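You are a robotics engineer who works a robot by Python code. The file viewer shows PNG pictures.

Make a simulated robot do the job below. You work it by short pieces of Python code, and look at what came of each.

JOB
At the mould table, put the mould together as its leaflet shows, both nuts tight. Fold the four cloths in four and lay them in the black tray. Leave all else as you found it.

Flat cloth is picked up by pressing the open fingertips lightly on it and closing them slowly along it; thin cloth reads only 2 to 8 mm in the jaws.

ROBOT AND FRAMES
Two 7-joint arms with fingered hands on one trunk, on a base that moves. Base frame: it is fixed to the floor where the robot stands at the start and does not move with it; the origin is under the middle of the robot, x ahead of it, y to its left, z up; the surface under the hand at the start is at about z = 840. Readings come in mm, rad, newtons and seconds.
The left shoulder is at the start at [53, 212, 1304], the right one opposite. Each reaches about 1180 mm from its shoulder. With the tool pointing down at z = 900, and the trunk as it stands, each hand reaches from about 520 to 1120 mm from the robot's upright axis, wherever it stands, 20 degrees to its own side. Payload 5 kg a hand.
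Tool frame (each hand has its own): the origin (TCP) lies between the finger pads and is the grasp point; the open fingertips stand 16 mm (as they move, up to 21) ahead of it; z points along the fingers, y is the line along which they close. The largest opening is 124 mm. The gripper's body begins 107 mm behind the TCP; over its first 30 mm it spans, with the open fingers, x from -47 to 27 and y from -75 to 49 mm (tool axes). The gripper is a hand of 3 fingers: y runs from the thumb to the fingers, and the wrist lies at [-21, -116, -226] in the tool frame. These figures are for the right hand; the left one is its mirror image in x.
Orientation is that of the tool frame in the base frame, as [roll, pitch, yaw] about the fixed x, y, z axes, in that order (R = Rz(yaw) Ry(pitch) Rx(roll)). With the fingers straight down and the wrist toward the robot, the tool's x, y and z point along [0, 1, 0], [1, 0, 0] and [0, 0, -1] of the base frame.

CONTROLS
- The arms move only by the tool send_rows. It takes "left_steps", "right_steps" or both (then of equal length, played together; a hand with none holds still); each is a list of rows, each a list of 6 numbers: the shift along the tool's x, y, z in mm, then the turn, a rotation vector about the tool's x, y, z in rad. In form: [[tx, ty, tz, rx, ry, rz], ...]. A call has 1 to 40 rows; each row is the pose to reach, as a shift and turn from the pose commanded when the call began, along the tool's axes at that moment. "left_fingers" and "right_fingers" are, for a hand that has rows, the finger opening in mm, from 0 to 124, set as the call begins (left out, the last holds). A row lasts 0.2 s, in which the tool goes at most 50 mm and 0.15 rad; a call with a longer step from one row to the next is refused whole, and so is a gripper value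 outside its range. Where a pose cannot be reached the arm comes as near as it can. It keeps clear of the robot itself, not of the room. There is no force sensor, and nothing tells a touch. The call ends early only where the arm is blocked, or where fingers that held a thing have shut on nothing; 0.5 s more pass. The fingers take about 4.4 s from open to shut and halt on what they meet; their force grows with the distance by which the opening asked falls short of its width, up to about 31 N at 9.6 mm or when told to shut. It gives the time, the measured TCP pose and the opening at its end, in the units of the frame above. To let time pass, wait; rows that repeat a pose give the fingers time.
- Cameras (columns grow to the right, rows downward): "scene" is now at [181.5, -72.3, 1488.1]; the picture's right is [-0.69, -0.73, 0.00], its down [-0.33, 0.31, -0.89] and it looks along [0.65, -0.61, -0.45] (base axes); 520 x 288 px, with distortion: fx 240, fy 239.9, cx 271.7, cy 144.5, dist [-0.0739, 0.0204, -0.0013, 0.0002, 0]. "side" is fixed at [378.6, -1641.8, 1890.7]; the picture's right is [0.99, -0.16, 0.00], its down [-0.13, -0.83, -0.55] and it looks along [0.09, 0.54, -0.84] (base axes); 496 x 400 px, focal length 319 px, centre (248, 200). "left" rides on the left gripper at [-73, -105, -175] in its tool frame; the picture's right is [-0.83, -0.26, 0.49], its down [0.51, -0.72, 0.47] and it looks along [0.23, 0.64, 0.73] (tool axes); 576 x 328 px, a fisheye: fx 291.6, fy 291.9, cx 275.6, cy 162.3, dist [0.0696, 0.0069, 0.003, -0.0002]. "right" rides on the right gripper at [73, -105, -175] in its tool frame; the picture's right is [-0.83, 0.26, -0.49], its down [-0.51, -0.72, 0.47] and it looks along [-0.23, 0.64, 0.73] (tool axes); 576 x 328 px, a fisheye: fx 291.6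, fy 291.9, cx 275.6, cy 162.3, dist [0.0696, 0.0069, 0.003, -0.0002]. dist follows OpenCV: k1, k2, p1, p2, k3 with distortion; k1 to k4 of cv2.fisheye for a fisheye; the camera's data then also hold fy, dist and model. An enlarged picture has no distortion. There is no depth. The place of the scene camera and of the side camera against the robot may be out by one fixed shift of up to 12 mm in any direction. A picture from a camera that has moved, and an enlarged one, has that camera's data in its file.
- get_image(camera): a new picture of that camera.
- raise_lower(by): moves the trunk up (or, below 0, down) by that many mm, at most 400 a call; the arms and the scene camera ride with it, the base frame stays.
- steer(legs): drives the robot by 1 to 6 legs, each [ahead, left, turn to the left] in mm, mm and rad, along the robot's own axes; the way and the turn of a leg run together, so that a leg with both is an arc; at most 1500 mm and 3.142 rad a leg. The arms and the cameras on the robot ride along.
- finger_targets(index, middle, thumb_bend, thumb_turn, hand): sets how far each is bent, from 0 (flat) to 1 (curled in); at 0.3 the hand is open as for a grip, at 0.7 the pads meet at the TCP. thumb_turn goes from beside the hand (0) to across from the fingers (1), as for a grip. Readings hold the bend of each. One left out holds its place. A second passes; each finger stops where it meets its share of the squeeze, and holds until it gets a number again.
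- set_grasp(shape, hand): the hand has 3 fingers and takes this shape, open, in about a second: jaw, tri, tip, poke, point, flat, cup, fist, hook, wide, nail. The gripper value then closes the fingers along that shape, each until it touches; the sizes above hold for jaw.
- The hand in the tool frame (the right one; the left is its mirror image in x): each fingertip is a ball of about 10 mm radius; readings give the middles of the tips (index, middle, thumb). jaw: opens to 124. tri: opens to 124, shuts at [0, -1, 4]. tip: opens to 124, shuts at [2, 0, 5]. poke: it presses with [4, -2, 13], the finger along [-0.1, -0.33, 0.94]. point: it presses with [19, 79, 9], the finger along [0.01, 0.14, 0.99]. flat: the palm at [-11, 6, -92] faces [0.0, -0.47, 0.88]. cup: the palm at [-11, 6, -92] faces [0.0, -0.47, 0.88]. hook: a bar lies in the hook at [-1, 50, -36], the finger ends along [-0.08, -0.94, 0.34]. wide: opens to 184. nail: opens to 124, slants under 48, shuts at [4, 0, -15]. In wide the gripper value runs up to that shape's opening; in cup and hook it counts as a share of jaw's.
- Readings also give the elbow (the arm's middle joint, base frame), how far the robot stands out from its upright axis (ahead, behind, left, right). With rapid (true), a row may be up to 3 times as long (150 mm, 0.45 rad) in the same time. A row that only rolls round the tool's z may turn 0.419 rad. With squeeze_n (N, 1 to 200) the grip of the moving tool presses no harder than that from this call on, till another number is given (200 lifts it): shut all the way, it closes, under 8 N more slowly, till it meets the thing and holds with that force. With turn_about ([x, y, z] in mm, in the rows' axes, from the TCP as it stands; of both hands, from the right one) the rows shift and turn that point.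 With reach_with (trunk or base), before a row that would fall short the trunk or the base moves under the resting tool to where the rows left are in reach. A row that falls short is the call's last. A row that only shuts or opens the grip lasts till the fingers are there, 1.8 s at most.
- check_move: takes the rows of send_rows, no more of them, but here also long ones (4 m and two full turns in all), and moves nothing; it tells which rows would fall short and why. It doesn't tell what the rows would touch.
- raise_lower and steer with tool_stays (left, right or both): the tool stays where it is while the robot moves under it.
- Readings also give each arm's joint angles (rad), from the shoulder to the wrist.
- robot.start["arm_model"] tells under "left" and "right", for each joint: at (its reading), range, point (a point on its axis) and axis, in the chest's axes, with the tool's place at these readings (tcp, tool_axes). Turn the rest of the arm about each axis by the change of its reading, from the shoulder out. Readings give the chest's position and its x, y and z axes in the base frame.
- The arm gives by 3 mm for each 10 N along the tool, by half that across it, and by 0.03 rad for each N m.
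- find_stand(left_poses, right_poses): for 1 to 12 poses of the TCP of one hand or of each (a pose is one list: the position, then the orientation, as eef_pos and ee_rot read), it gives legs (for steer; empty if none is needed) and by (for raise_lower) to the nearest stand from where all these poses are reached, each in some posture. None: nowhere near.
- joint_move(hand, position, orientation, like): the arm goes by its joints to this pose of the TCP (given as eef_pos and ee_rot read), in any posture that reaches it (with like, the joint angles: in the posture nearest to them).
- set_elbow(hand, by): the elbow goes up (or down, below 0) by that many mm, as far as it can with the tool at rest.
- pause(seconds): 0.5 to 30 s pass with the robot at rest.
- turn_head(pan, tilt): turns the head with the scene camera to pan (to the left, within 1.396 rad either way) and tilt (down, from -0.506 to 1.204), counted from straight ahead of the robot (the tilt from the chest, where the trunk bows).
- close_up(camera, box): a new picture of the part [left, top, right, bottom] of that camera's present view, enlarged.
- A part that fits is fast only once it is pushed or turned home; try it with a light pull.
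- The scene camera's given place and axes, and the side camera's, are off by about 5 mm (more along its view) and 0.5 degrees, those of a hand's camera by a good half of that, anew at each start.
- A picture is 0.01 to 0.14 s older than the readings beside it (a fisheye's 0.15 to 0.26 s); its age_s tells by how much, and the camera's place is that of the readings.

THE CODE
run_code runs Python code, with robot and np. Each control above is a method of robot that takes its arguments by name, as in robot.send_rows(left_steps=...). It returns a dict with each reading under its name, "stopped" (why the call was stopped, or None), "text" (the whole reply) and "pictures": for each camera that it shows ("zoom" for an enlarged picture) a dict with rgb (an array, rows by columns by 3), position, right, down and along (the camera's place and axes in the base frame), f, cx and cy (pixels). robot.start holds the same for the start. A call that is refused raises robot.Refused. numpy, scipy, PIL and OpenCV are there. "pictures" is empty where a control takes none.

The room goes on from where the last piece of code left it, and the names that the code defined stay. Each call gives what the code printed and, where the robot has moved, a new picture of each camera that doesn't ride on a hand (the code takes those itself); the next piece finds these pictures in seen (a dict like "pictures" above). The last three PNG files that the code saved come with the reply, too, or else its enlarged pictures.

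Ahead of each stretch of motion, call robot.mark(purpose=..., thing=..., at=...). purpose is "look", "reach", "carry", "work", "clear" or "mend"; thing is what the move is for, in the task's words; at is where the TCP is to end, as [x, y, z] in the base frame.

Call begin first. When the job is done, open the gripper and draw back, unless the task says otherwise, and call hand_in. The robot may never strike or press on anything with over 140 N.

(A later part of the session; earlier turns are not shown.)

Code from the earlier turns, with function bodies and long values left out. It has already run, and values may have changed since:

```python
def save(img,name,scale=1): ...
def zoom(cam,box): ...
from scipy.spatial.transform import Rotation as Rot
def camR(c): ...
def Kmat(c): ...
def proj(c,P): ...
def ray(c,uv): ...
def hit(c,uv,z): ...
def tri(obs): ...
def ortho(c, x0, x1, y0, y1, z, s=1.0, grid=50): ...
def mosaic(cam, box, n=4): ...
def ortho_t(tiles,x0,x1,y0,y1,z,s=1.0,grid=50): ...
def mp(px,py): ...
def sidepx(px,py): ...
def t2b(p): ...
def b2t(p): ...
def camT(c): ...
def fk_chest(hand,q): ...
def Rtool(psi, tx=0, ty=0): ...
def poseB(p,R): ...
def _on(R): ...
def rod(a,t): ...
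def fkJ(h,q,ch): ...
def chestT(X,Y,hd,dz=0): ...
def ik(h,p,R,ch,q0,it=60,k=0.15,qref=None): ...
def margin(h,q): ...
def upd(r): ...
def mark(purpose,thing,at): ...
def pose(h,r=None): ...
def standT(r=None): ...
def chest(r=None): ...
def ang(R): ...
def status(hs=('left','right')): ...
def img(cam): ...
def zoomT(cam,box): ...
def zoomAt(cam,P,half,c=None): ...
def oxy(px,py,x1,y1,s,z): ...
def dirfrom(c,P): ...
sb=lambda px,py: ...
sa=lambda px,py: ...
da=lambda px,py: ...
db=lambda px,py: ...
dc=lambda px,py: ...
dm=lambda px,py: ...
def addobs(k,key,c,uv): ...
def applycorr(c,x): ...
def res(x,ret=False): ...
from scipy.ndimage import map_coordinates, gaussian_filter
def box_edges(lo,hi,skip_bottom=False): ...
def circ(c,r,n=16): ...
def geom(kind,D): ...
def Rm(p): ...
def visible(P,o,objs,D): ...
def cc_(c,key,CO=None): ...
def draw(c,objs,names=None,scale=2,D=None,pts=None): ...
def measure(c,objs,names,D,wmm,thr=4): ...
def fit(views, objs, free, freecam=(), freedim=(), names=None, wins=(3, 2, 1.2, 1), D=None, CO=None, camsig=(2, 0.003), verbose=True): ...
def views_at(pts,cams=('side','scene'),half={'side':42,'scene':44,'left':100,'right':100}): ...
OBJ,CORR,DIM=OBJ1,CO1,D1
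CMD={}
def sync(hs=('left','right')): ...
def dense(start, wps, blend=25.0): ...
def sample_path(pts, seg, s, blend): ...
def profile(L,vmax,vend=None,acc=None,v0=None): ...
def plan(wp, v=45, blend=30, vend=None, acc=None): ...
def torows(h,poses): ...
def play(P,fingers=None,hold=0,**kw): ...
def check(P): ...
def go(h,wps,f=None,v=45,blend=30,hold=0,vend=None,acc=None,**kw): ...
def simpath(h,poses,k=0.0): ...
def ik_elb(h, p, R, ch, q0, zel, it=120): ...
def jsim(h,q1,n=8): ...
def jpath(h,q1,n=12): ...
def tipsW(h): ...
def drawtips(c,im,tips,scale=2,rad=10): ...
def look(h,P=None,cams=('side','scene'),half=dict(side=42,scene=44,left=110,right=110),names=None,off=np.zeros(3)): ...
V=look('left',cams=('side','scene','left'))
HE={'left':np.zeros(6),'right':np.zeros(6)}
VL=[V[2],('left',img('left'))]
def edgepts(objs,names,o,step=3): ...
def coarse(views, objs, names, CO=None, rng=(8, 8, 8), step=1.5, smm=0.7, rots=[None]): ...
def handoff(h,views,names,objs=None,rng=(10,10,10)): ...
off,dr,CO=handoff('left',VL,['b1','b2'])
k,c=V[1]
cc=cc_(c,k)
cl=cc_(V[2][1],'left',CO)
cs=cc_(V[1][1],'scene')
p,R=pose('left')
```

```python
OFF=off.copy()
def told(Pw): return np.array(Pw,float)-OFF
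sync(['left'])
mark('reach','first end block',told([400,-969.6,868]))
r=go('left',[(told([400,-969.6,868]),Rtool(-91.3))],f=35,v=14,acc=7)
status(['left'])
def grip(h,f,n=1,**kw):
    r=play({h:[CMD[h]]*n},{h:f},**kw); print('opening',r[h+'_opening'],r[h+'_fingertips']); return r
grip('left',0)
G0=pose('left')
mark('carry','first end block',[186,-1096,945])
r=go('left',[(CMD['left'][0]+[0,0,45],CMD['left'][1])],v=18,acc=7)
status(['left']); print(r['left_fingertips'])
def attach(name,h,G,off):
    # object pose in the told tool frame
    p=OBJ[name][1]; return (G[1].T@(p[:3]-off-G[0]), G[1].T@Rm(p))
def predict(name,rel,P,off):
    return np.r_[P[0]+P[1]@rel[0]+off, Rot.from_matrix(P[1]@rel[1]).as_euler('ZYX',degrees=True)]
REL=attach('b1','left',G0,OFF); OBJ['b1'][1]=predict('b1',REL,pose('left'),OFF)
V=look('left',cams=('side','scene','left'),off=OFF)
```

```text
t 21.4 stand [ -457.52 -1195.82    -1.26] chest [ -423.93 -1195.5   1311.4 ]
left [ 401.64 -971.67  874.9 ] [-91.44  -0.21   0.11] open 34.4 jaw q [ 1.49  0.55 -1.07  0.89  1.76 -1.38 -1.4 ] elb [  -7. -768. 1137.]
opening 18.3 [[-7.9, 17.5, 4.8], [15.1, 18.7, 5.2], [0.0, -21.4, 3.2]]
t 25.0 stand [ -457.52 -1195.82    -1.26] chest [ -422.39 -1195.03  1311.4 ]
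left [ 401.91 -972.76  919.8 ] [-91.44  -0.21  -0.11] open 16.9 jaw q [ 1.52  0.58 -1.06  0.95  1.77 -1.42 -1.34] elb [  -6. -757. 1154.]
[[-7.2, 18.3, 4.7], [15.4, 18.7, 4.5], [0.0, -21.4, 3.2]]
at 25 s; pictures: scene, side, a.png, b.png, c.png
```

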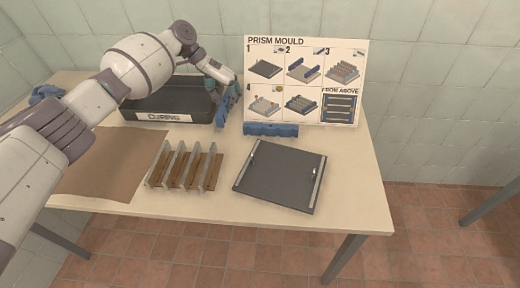

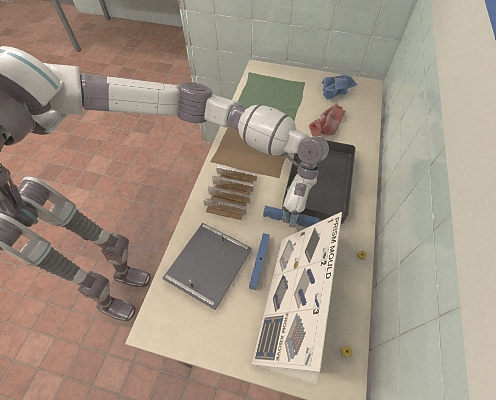

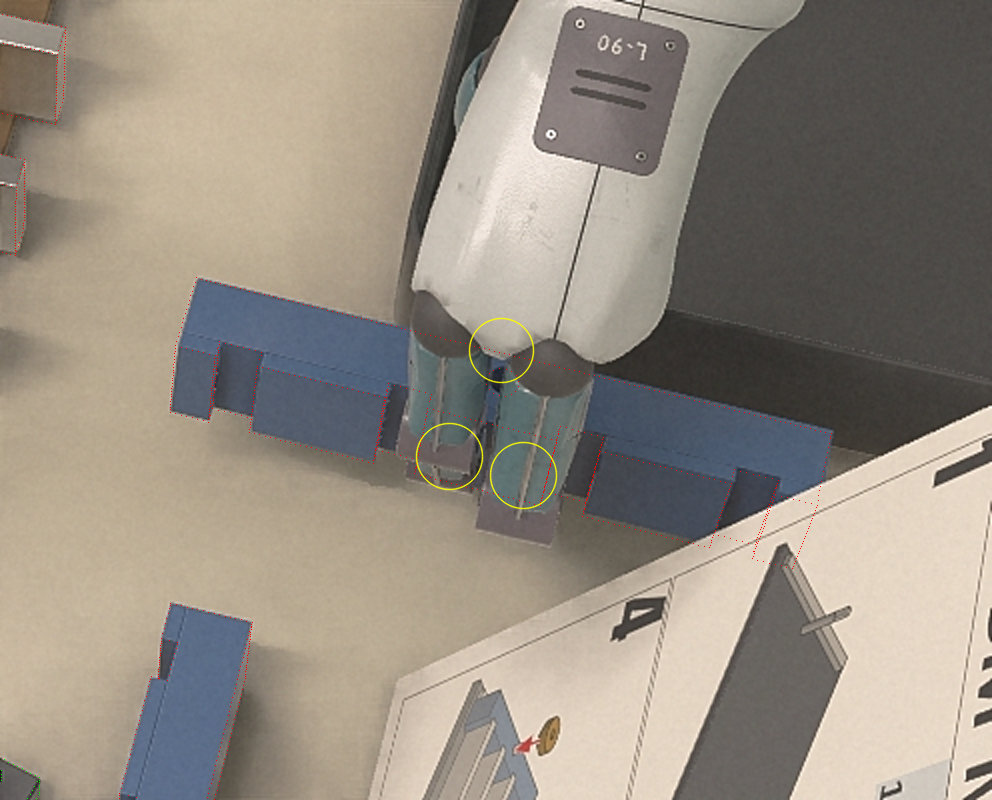

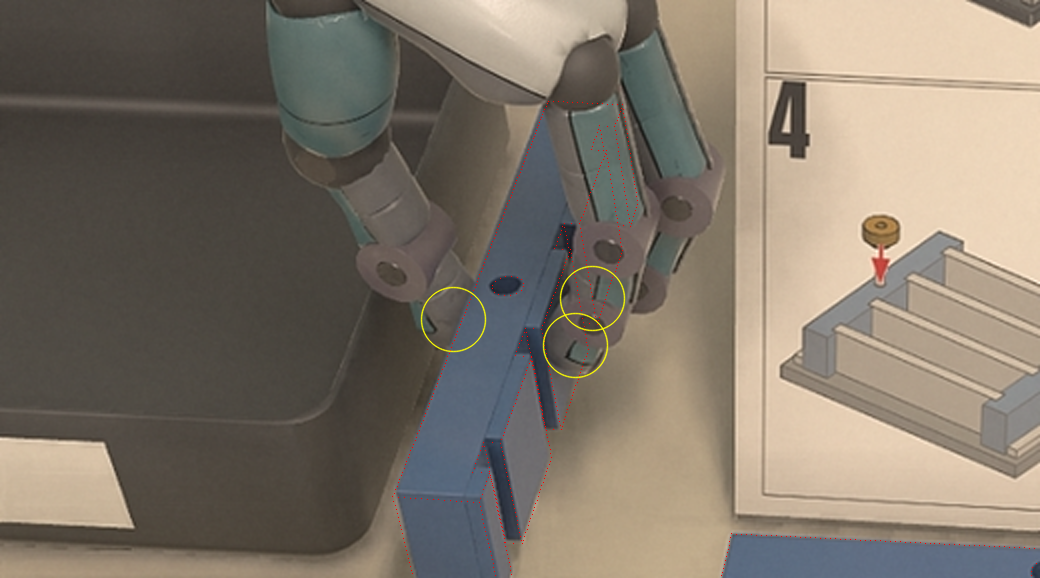

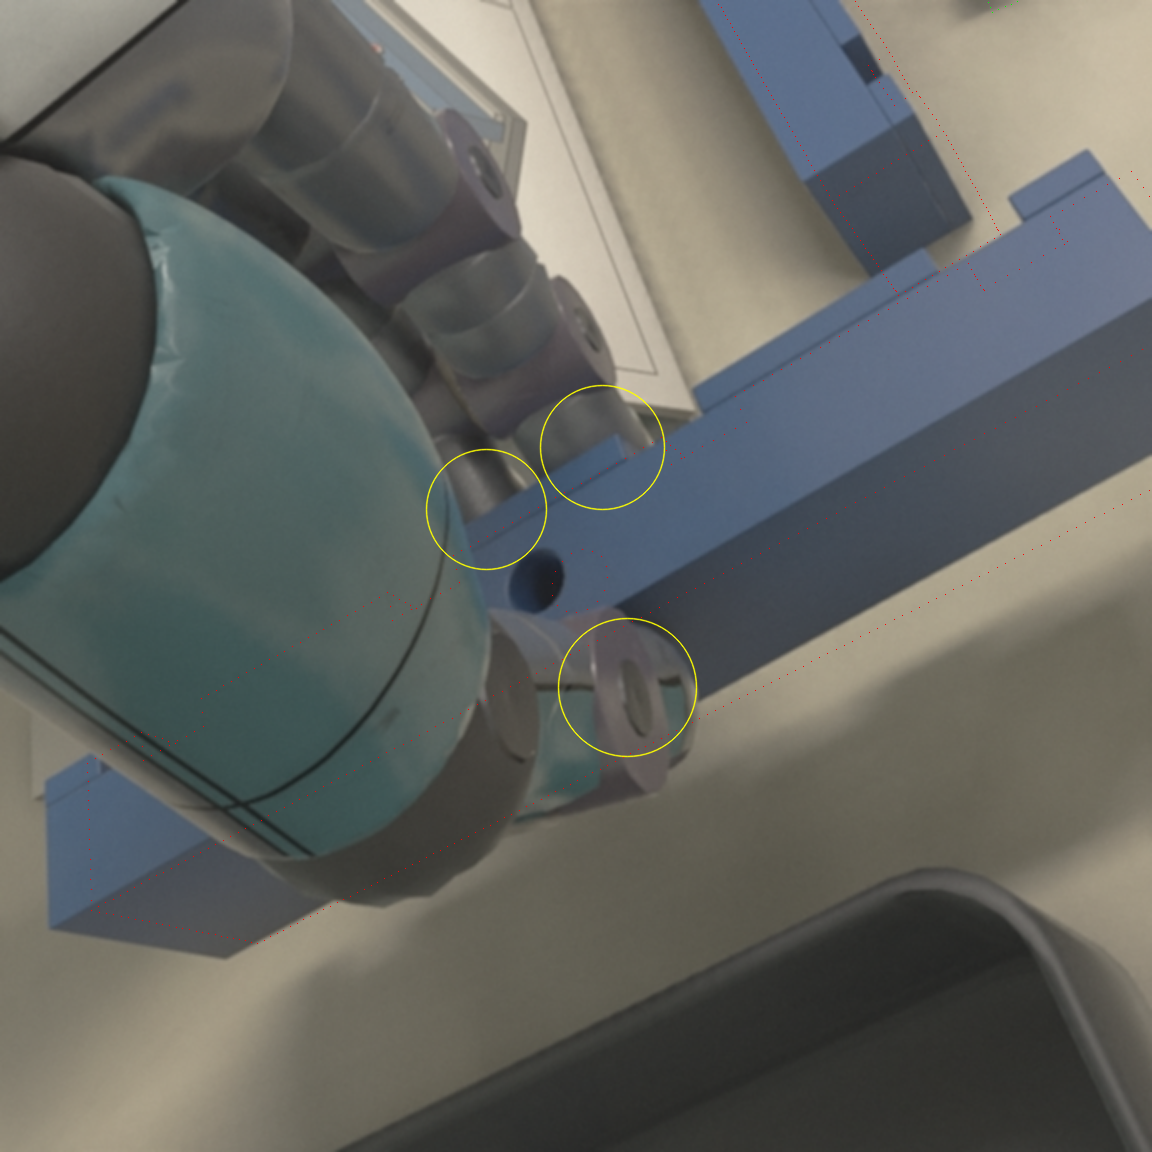

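```python
def inbase(loc,yaw):
    b=OBJ['base'][1]; return np.r_[b[:3]+Rm(b)@np.array(loc,float),b[3]+yaw,0,0]
def toolfor(target,rel,off):
    R=Rm(target)@rel[1].T; return (target[:3]-off-R@rel[0],R)
def up(P,dz): return (P[0]+[0,0,dz],P[1])
TG=inbase([0,95,39.7],180); print(TG)
Pt=toolfor(TG,REL,OFF); print(Pt[0],ang(Pt[1]))
mark('carry','first end block',up(Pt,66)[0])
r=go('left',[([315,-990,965],Rtool(-95)),(Pt[0]+[15,10,75],Pt[1]),up(Pt,66)],v=32)
status(['left'])
def track(name,h,refs,rng=(7,7,7),cams=('side','scene'),show=True,rots=[None],P=None):
    global V
    OBJ[name][1]=predict(name,REL,pose(h),OFF)
    V=views_at([OBJ[name][1][:3]+[0,0,-25]] if P is None else P,cams)
    _,CO,_=fit(V,OBJ,{},freecam=['scene'],names=refs,wins=(1.5,1),camsig=(.7,.001))
    s,g,ro=coarse(V,OBJ,[name],CO,rng,rots=rots); OBJ[name][1][:3]+=g
    if ro is not None: OBJ[name][1][3:]+=ro
    ob,_,_=fit(V,OBJ,{name:[0,1,2,3,4,5]},names=[name],wins=(2,1.2,.8),CO=CO); OBJ[name]=ob[name]
    print('cam drift',(CO['scene']-CORR['scene'])*[1,1,1,1e3,1e3,1e3]); print(name,OBJ[name][1])
    if show:
        for i,(k,c) in enumerate(V[:3]): save(draw(cc_(c,k,CO),OBJ),'abc'[i]+'.png')
    return CO
def errs(name,TG):
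    p=OBJ[name][1]; Rb=Rm(TG); bot=p[:3]+Rm(p)@[0,0,-40]
    print('bottom vs target (local)',Rb.T@(bot-(TG[:3]+[0,0,-40])),'top',Rb.T@(p[:3]-TG[:3]),'rot',Rot.from_matrix(Rb.T@Rm(p)).as_euler('ZYX',degrees=True))
CO=track('b1','left',['base','b2','p4']); errs('b1',TG)
```

```text
[  186.17 -1095.35   890.58   165.78     0.       0.  ]
[  185.25 -1100.01   888.36] [-104.38   -0.21    0.  ]
t 27.7 stand [ -457.52 -1195.82    -1.26] chest [ -422.62 -1195.25  1310.9 ]
left [  183.96 -1099.31   954.3 ] [-104.21   -0.09    0.23] open 16.7 jaw q [ 1.4   0.78 -1.1   1.75  1.74 -1.32 -0.98] elb [ -75. -676. 1134.]
n 648 median 0.15 inl 0.88
n 599 median 0.13 inl 0.89
cam drift [-0.05  0.03  0.17 -0.17 -0.04 -0.11]
b1 [  185.13 -1094.17   956.3    166.87    -1.17    -0.58]
bottom vs target (local) [ 2.12 -1.28 65.73] top [ 1.3  -0.89 65.72] rot [ 1.09 -1.17 -0.58]
at 28 s; pictures: scene, side, a.png, b.png
```

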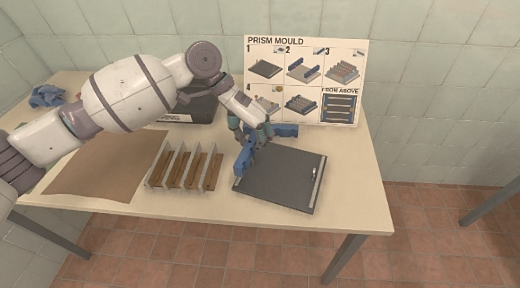

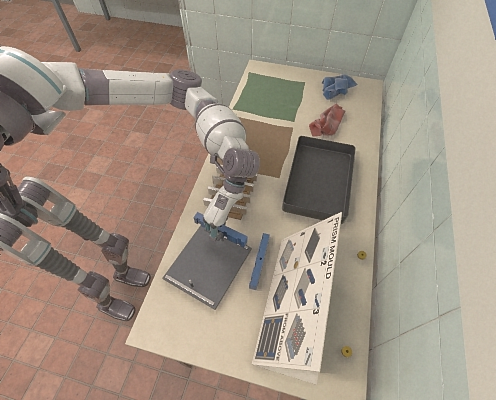

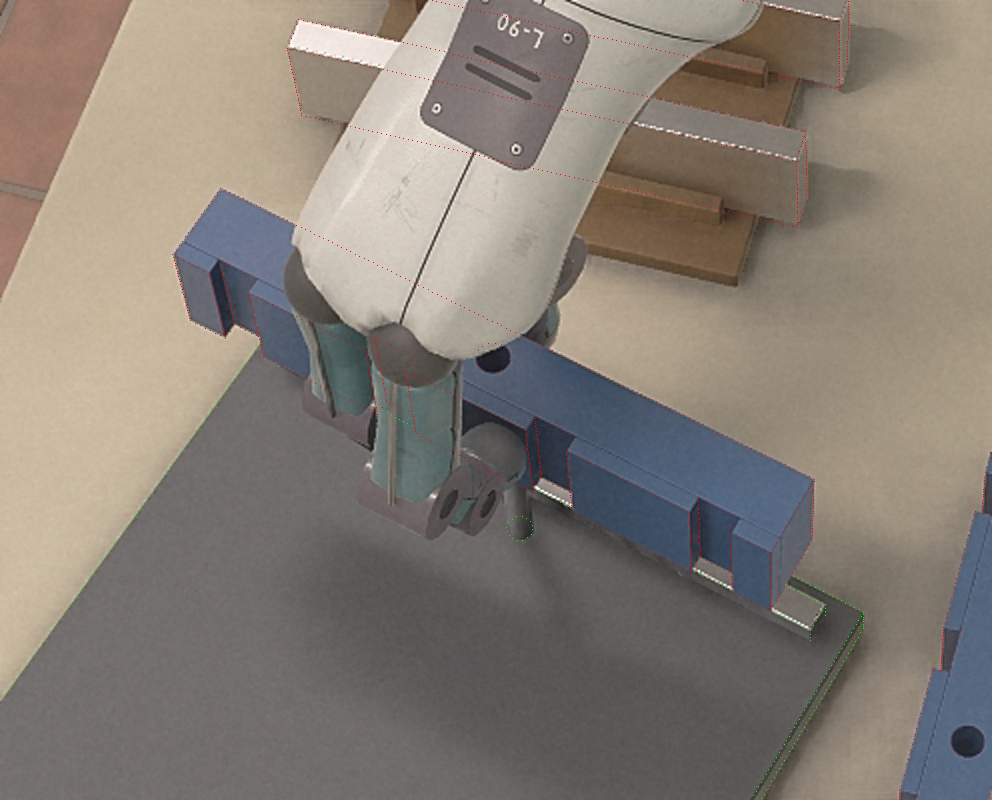

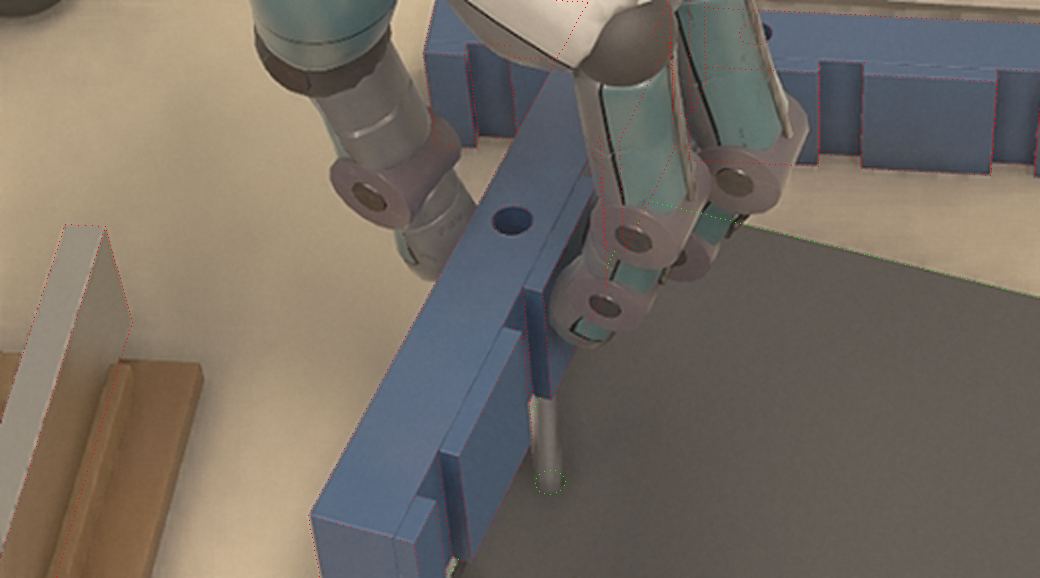

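```python
def corrected(h,name,TG,dz,d=(0,0,0)):
    p=OBJ[name][1]; dR=Rm(TG)@Rm(p).T; pc,Rc=CMD[h]; pm,_=pose(h)
    tcpw=pm+OFF; new=TG[:3]+[0,0,dz]+np.array(d)+dR@(tcpw-p[:3])
    return (pc+(new-tcpw), dR@Rc)
r=go('left',[corrected('left','b1',TG,58.5)],v=6,acc=4)
status(['left']); CO=track('b1','left',['base','b2','p4']); errs('b1',TG)
```

```text
t 28.5 stand [ -457.52 -1195.82    -1.26] chest [ -422.53 -1195.2   1310.9 ]
left [  185.74 -1100.59   946.1 ] [-105.55   -0.89    1.2 ] open 16.7 jaw q [ 1.38  0.78 -1.1   1.75  1.75 -1.31 -1.02] elb [ -77. -676. 1129.]
n 628 median 0.15 inl 0.89
n 603 median 0.13 inl 0.89
cam drift [-0.08  0.09  0.12 -0.29  0.03 -0.49]
b1 [  186.81 -1094.97   948.58   165.88     0.1      0.3 ]
bottom vs target (local) [-0.6  -0.31 58.  ] top [-0.53 -0.52 58.  ] rot [0.1 0.1 0.3]
at 29 s; pictures: scene, side, a.png, b.png
```

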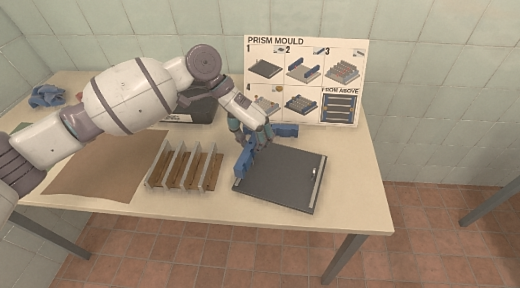

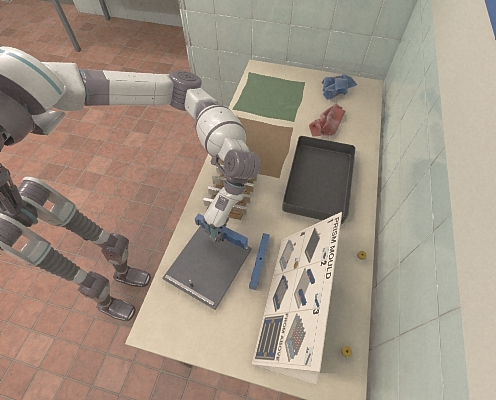

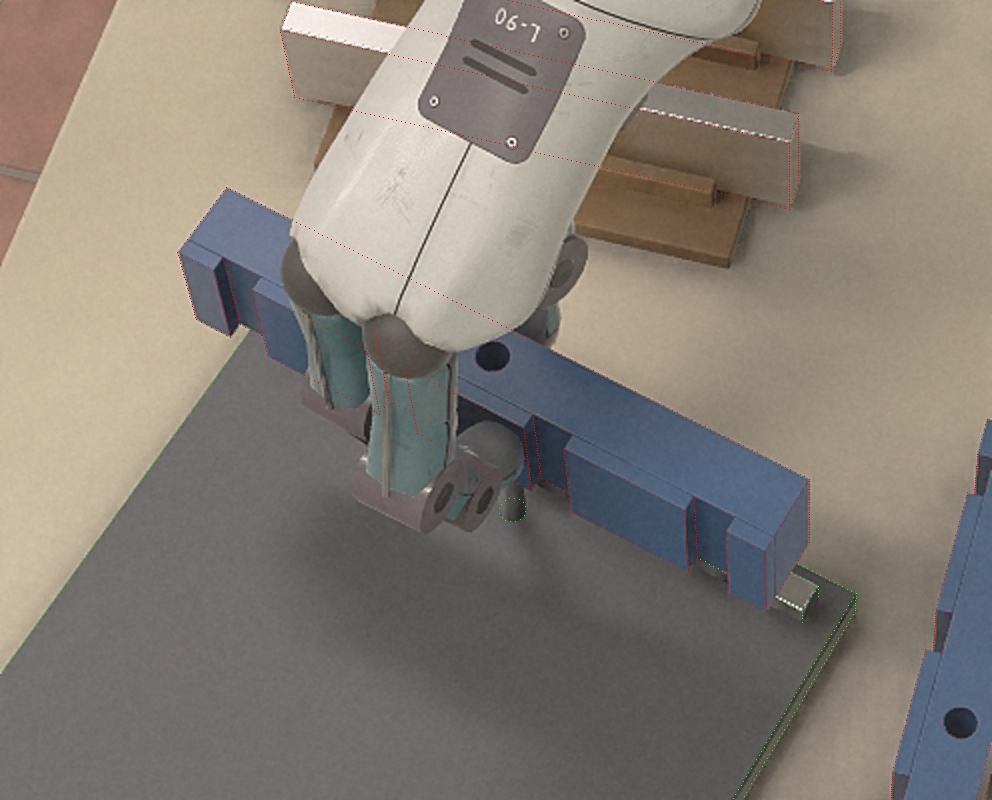

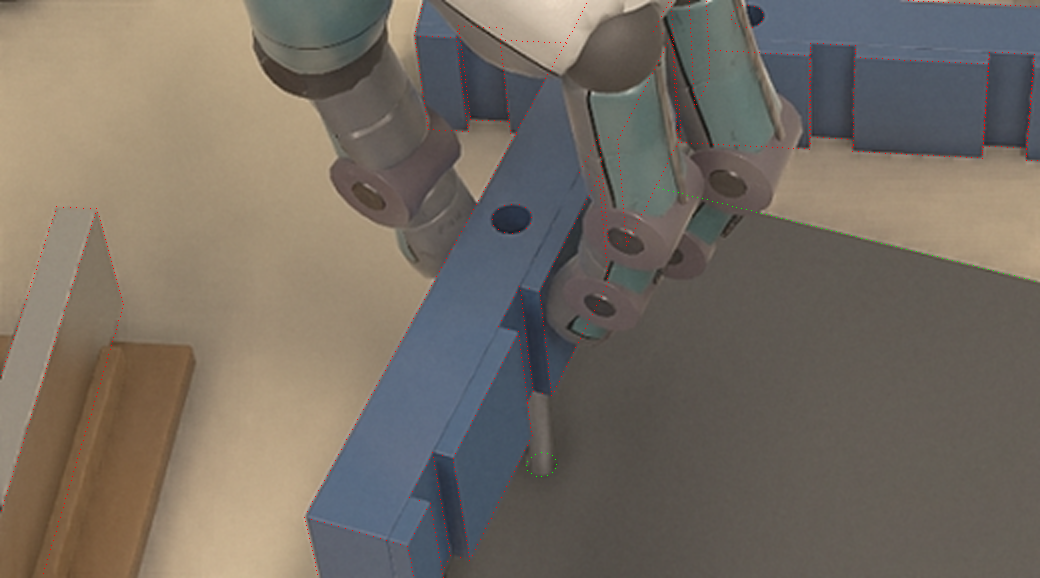

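```python
mark('carry','first end block',Pt[0])
Pa=corrected('left','b1',TG,56,d=(0.15,0,0))
r=go('left',[Pa,up(Pa,-10)],v=4,acc=3,blend=1)
dzerr=pose('left')[0][2]-CMD['left'][0][2]; print('z err',dzerr)
if dzerr<1.5:
    r=go('left',[up(Pa,-45)],v=9,acc=4)
status(['left']); print(CMD['left'][0]); CO=track('b1','left',['base','b2','p4']); errs('b1',TG)
```

```text
z err -0.7032394167972598
t 31.3 stand [ -457.52 -1195.82    -1.26] chest [ -422.99 -1195.41  1311.9 ]
left [  184.72 -1101.49   899.3 ] [-105.55   -0.84    1.2 ] open 16.7 jaw q [ 1.33  0.77 -1.12  1.71  1.72 -1.26 -1.07] elb [ -84. -681. 1112.]
[  185.89 -1101.56   900.1 ]
n 451 median 0.15 inl 0.86
n 581 median 0.15 inl 0.87
cam drift [-0.08 -0.04 -0.31 -0.35  0.04  0.38]
b1 [  186.21 -1096.31   901.46   165.1      0.28    -0.12]
bottom vs target (local) [-0.47  0.84 10.88] top [-0.27  0.92 10.88] rot [-0.68  0.28 -0.12]
at 31 s; pictures: scene, side, a.png, b.png
```

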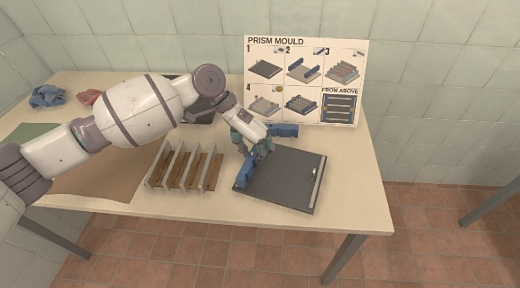

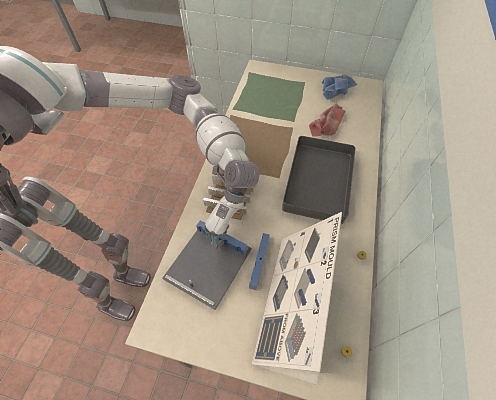

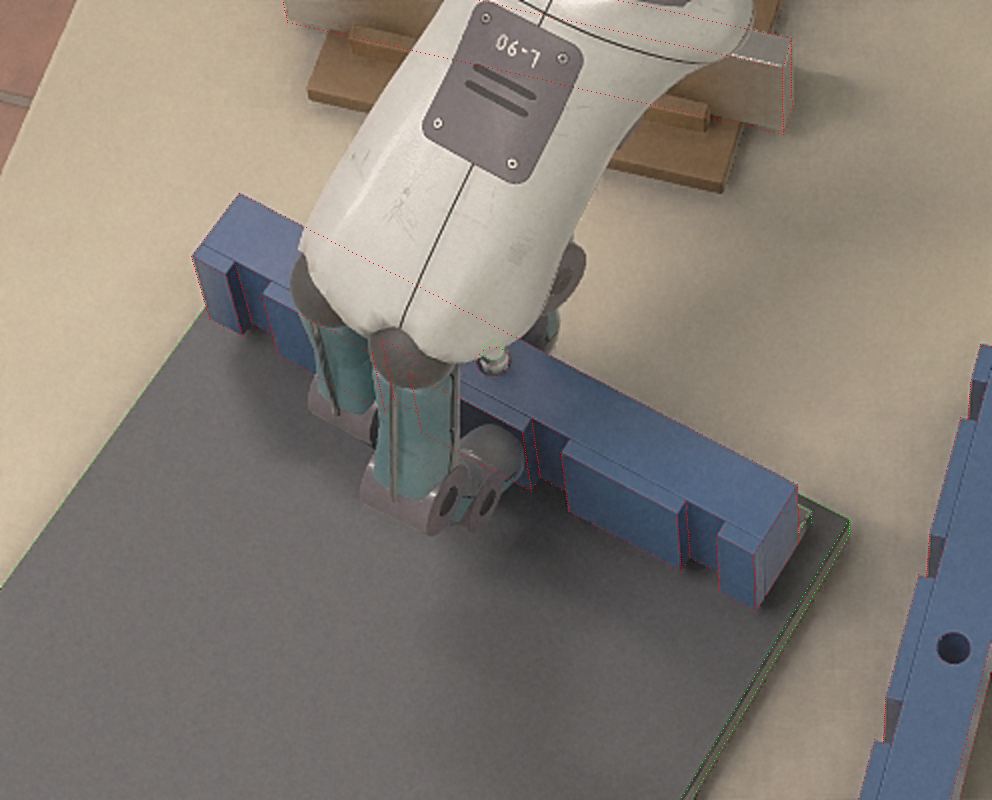

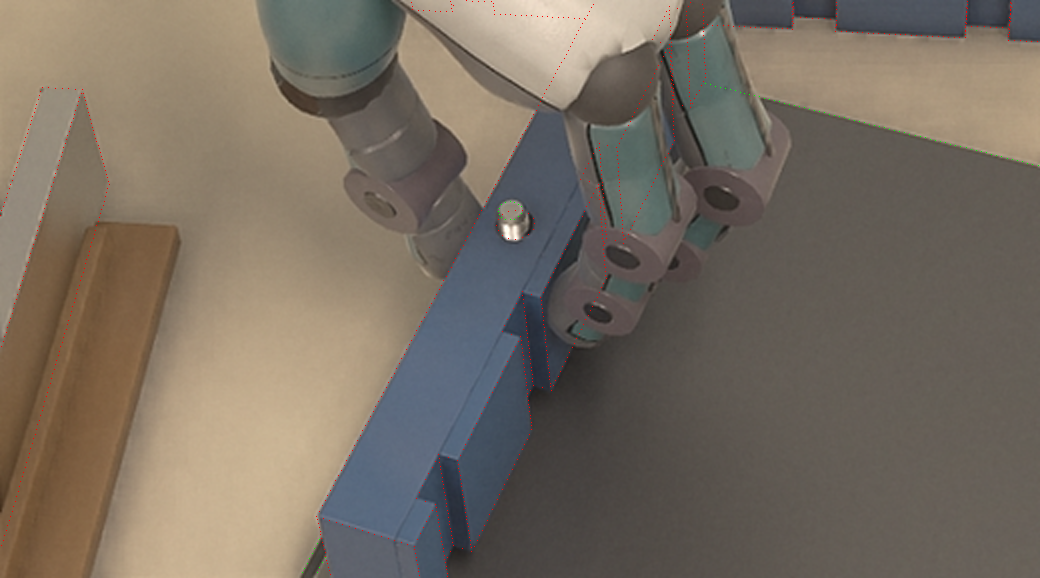

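```python
Pa=corrected('left','b1',TG,9,d=Rm(TG)@[0,.5,0])
r=go('left',[Pa,up(Pa,-10.5)],v=4,acc=3,blend=1)
status(['left']); print(CMD['left'][0]); CO=track('b1','left',['base','b2','p4']); errs('b1',TG)
```

```text
t 32.6 stand [ -457.52 -1195.82    -1.26] chest [ -423.21 -1195.4   1312.1 ]
left [  184.81 -1100.46   889.4 ] [-105.02   -0.38    0.97] open 16.7 jaw q [ 1.32  0.77 -1.13  1.7   1.7  -1.26 -1.07] elb [ -85. -682. 1108.]
[  185.72 -1101.14   887.75]
n 519 median 0.15 inl 0.86
n 573 median 0.15 inl 0.8
cam drift [-0.08  0.08  0.12 -0.24 -0.13  0.13]
b1 [  186.21 -1095.32   891.29   165.69     0.16    -0.3 ]
bottom vs target (local) [-0.14 -0.24  0.71] top [-0.03 -0.03  0.71] rot [-0.1   0.16 -0.3 ]
at 33 s; pictures: scene, side, a.png, b.png
```

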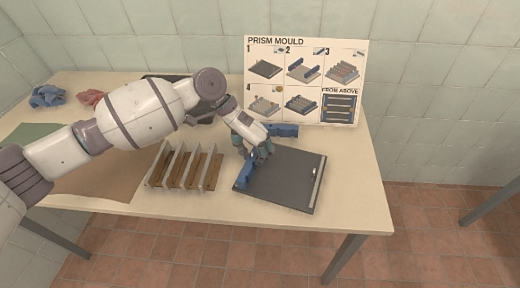

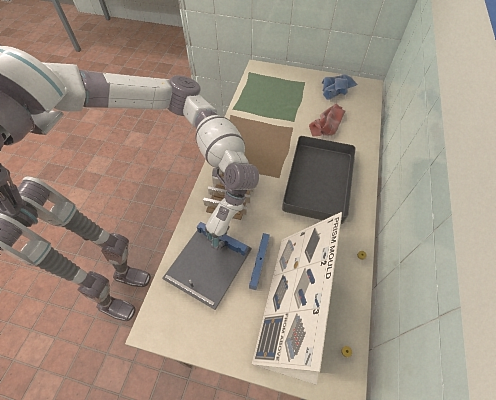

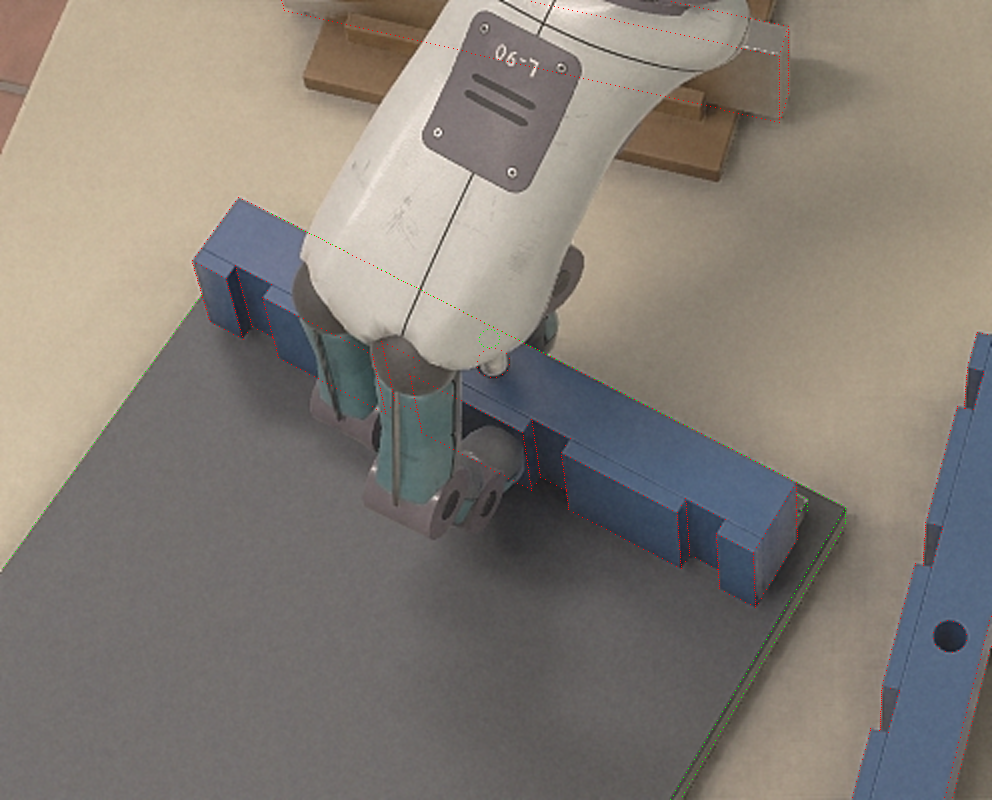

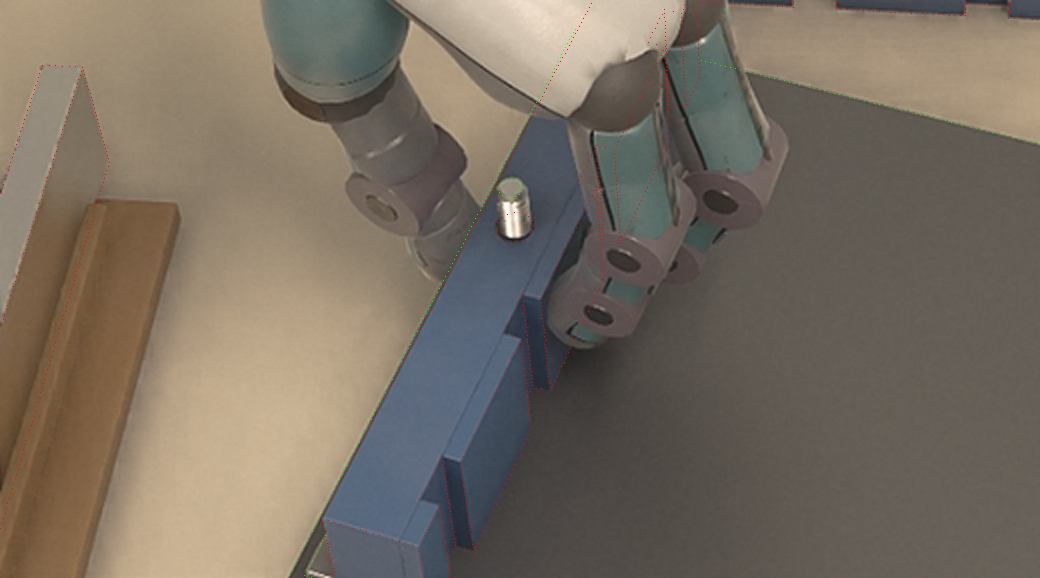

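```python
mark('work','first end block',CMD['left'][0]-[0,0,4])
Pp=CMD['left']
r=go('left',[up(Pp,-4)],v=3,acc=3)
status(['left']); CO=track('b1','left',['base','b2','p4'],show=False); errs('b1',TG)
```

```text
t 33.3 stand [ -457.52 -1195.82    -1.26] chest [ -424.17 -1195.71  1311.9 ]
left [  184.72 -1100.51   888.9 ] [-104.91   -0.38    1.09] open 16.9 jaw q [ 1.32  0.77 -1.13  1.7   1.7  -1.25 -1.07] elb [ -85. -682. 1108.]
n 501 median 0.15 inl 0.89
n 577 median 0.15 inl 0.84
cam drift [-0.06  0.1   0.02 -0.17 -0.12 -0.01]
b1 [  186.18 -1095.28   891.28   165.67     0.16    -0.25]
bottom vs target (local) [-0.1  -0.24  0.7 ] top [ 0.01 -0.07  0.7 ] rot [-0.12  0.16 -0.25]
at 33 s; pictures: scene, side, 129_zoom.png, 131_zoom.png
```

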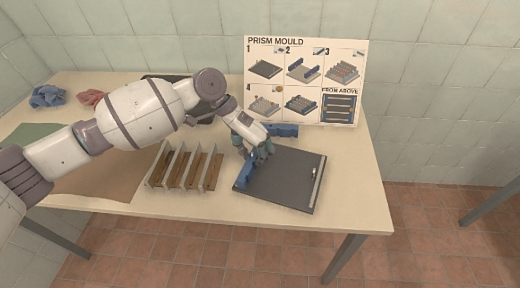

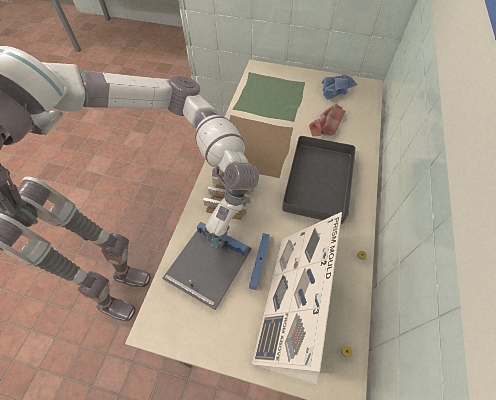

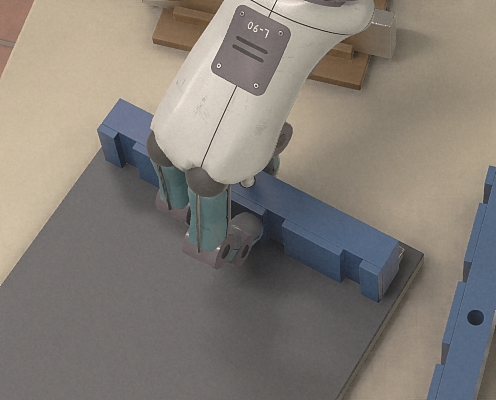

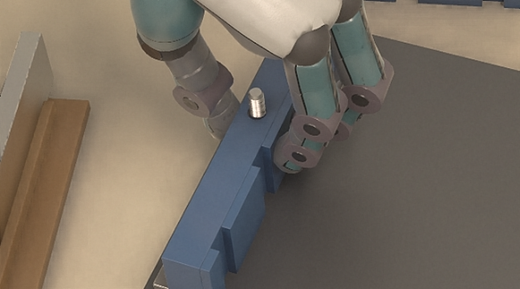

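```python
mark('clear','first end block',CMD['left'][0]+[0,0,60])
Pn=up(CMD['left'],5.5)
r=play({'left':[Pn]},{'left':42})
mark('reach','second end block',told([333,-1140,912]))
P=plan({'left':[up(Pn,62),(told([300,-1135,965]),Rtool(-25)),(told([330,-1140,945]),Rtool(0.1)),(told([333,-1140,908]),Rtool(0.1))]},v=40,blend=25)
print(check(P)['text']); r=play(P); status(['left'])
VL=[('left',zoomAt('left',pose('left')[0],110)),('left',img('left'))]
off,dr,CO=handoff('left',VL,['b2']); print(off,dr)
c=VL[0][1]; save(drawtips(c,draw(cc_(c,'left',CO),OBJ),tipsW('left')),'c.png')
V=look('left',off=off)
```

```text
every row is in reach
left fingertips at the last pose, as now bent (base frame): [[503.0, -1254.0, 910.0], [512.0, -1233.0, 910.0], [461.0, -1227.0, 912.0]]
t 39.6 stand [ -457.52 -1195.82    -1.26] chest [ -423.8  -1195.55  1311.1 ]
left [  334.13 -1142.76   914.9 ] [-0.16 -0.21 -0.23] open 40.3 jaw q [ 1.36  0.57 -1.15  1.72  0.56 -1.38  1.04] elb [ -35. -760. 1090.]
n 518 median 0.21 inl 0.83
[-1.53  1.72 -7.92] [-0.17  0.61  0.31]
at 40 s; pictures: scene, side, c.png, a.png, b.png
```

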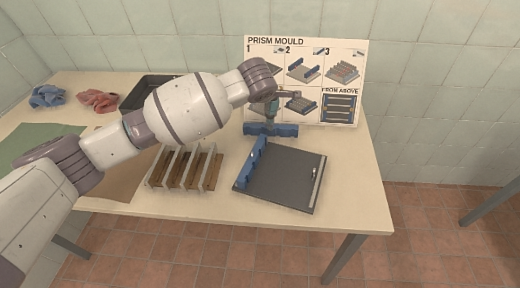

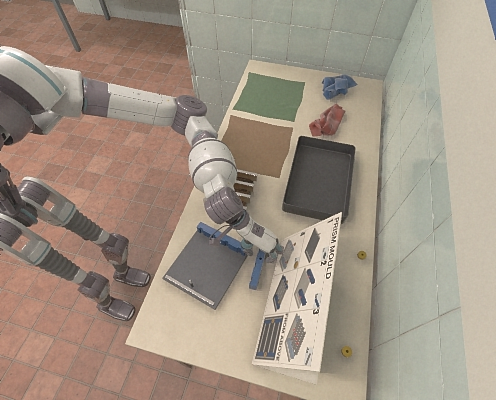

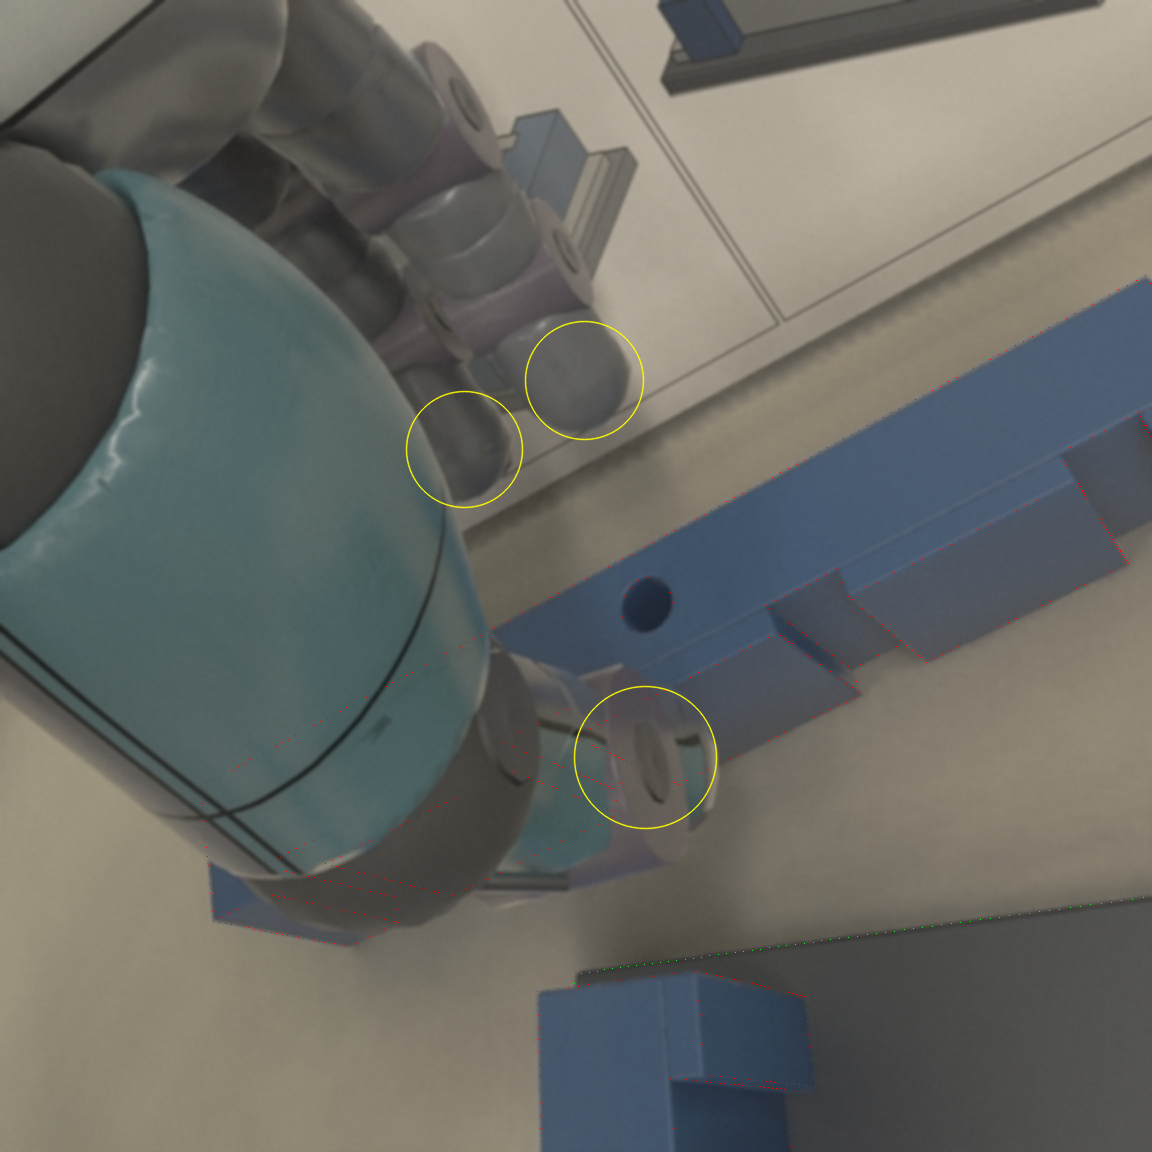

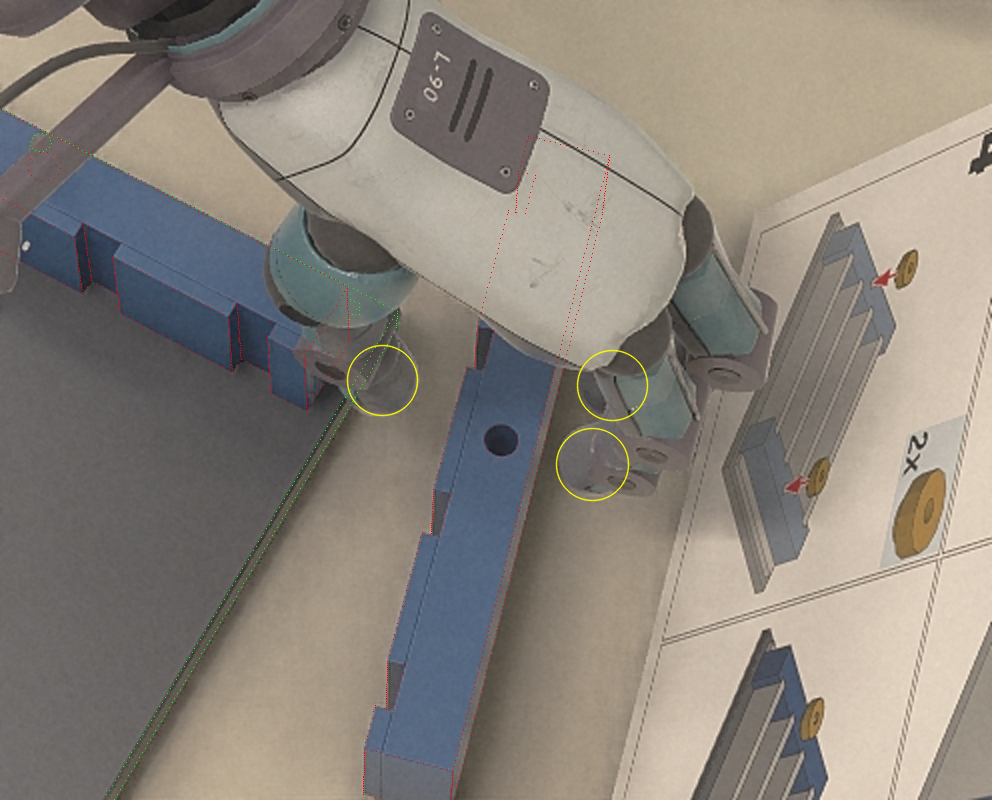

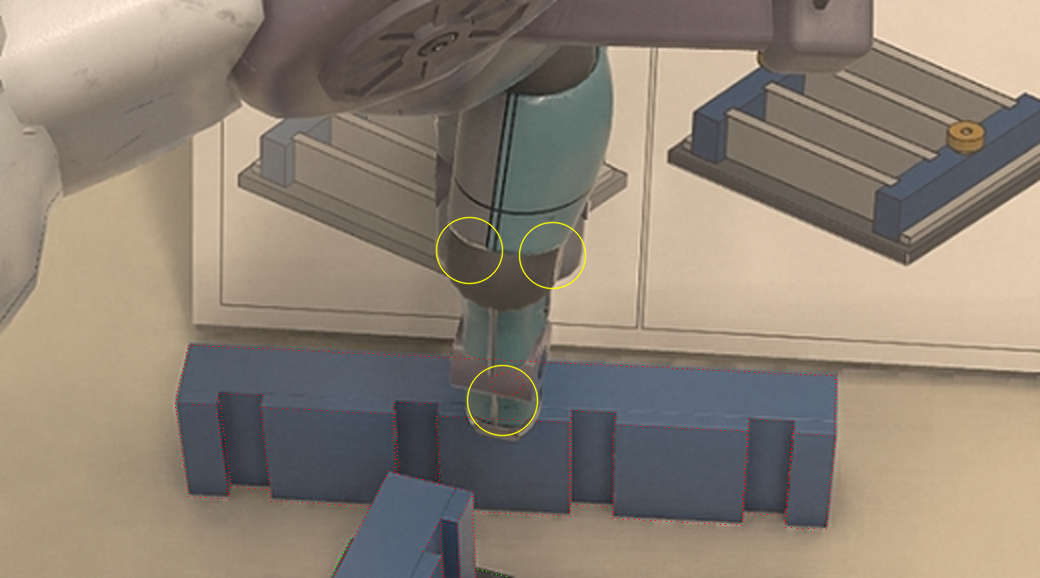

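```python
OFF=off.copy()
mark('reach','second end block',told([334,-1139.5,868]))
r=go('left',[(told([334.3,-1139.5,868]),Rtool(0.0))],f=35,v=12,acc=5)
status(['left'])
grip('left',0); G0=pose('left'); REL=attach('b2','left',G0,OFF)
TG=inbase([0,-95,40.2],0); Pt=toolfor(TG,REL,OFF); print(TG,Pt[0],ang(Pt[1]))
mark('carry','second end block',up(Pt,64)[0])
Pg=CMD['left']
P=plan({'left':[up(Pg,50),(Pg[0]+[-15,-10,92],Pg[1]),(np.array([215,-1225,968.]),Rtool(-62)),up(Pt,74),up(Pt,64)]},v=34,blend=22)
print(check(P)['text']); r=play(P); status(['left'])
CO=track('b2','left',['base','b1','p4']); errs('b2',TG)
```

```text
t 41.0 stand [ -457.52 -1195.82    -1.26] chest [ -423.71 -1195.51  1311.1 ]
left [  335.25 -1141.6    875.7 ] [-0.16 -0.21 -0.11] open 34.4 jaw q [ 1.32  0.56 -1.16  1.69  0.52 -1.33  1.05] elb [ -44. -763. 1073.]
opening 16.8 [[-7.5, 18.2, 3.8], [16.1, 19.4, 4.6], [0.0, -21.1, 2.2]]
[  139.51 -1279.53   891.08   -14.22     0.       0.  ] [  139.26 -1279.38   890.22] [-104.53   -0.32   -0.23]
every row is in reach
left fingertips at the last pose, as now bent (base frame): [[233.0, -1292.0, 949.0], [250.0, -1307.0, 949.0], [263.0, -1266.0, 950.0]]
t 48.4 stand [ -457.52 -1195.82    -1.26] chest [ -422.87 -1195.68  1311.3 ]
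left [  138.11 -1278.69   953.7 ] [-104.56   -0.38    0.  ] open 16.0 jaw q [ 1.45  0.53 -1.23  1.8   1.59 -1.22 -0.68] elb [ -10. -778. 1118.]
n 486 median 0.15 inl 0.91
n 414 median 0.13 inl 0.93
cam drift [-0.04  0.1   0.13 -0.08 -0.72 -0.07]
b2 [  137.16 -1276.96   953.45   -13.67     0.76     1.1 ]
bottom vs target (local) [-3.45  2.68 62.38] top [-2.91  1.91 62.37] rot [0.55 0.76 1.1 ]
at 48 s; pictures: scene, side, a.png, b.png
```

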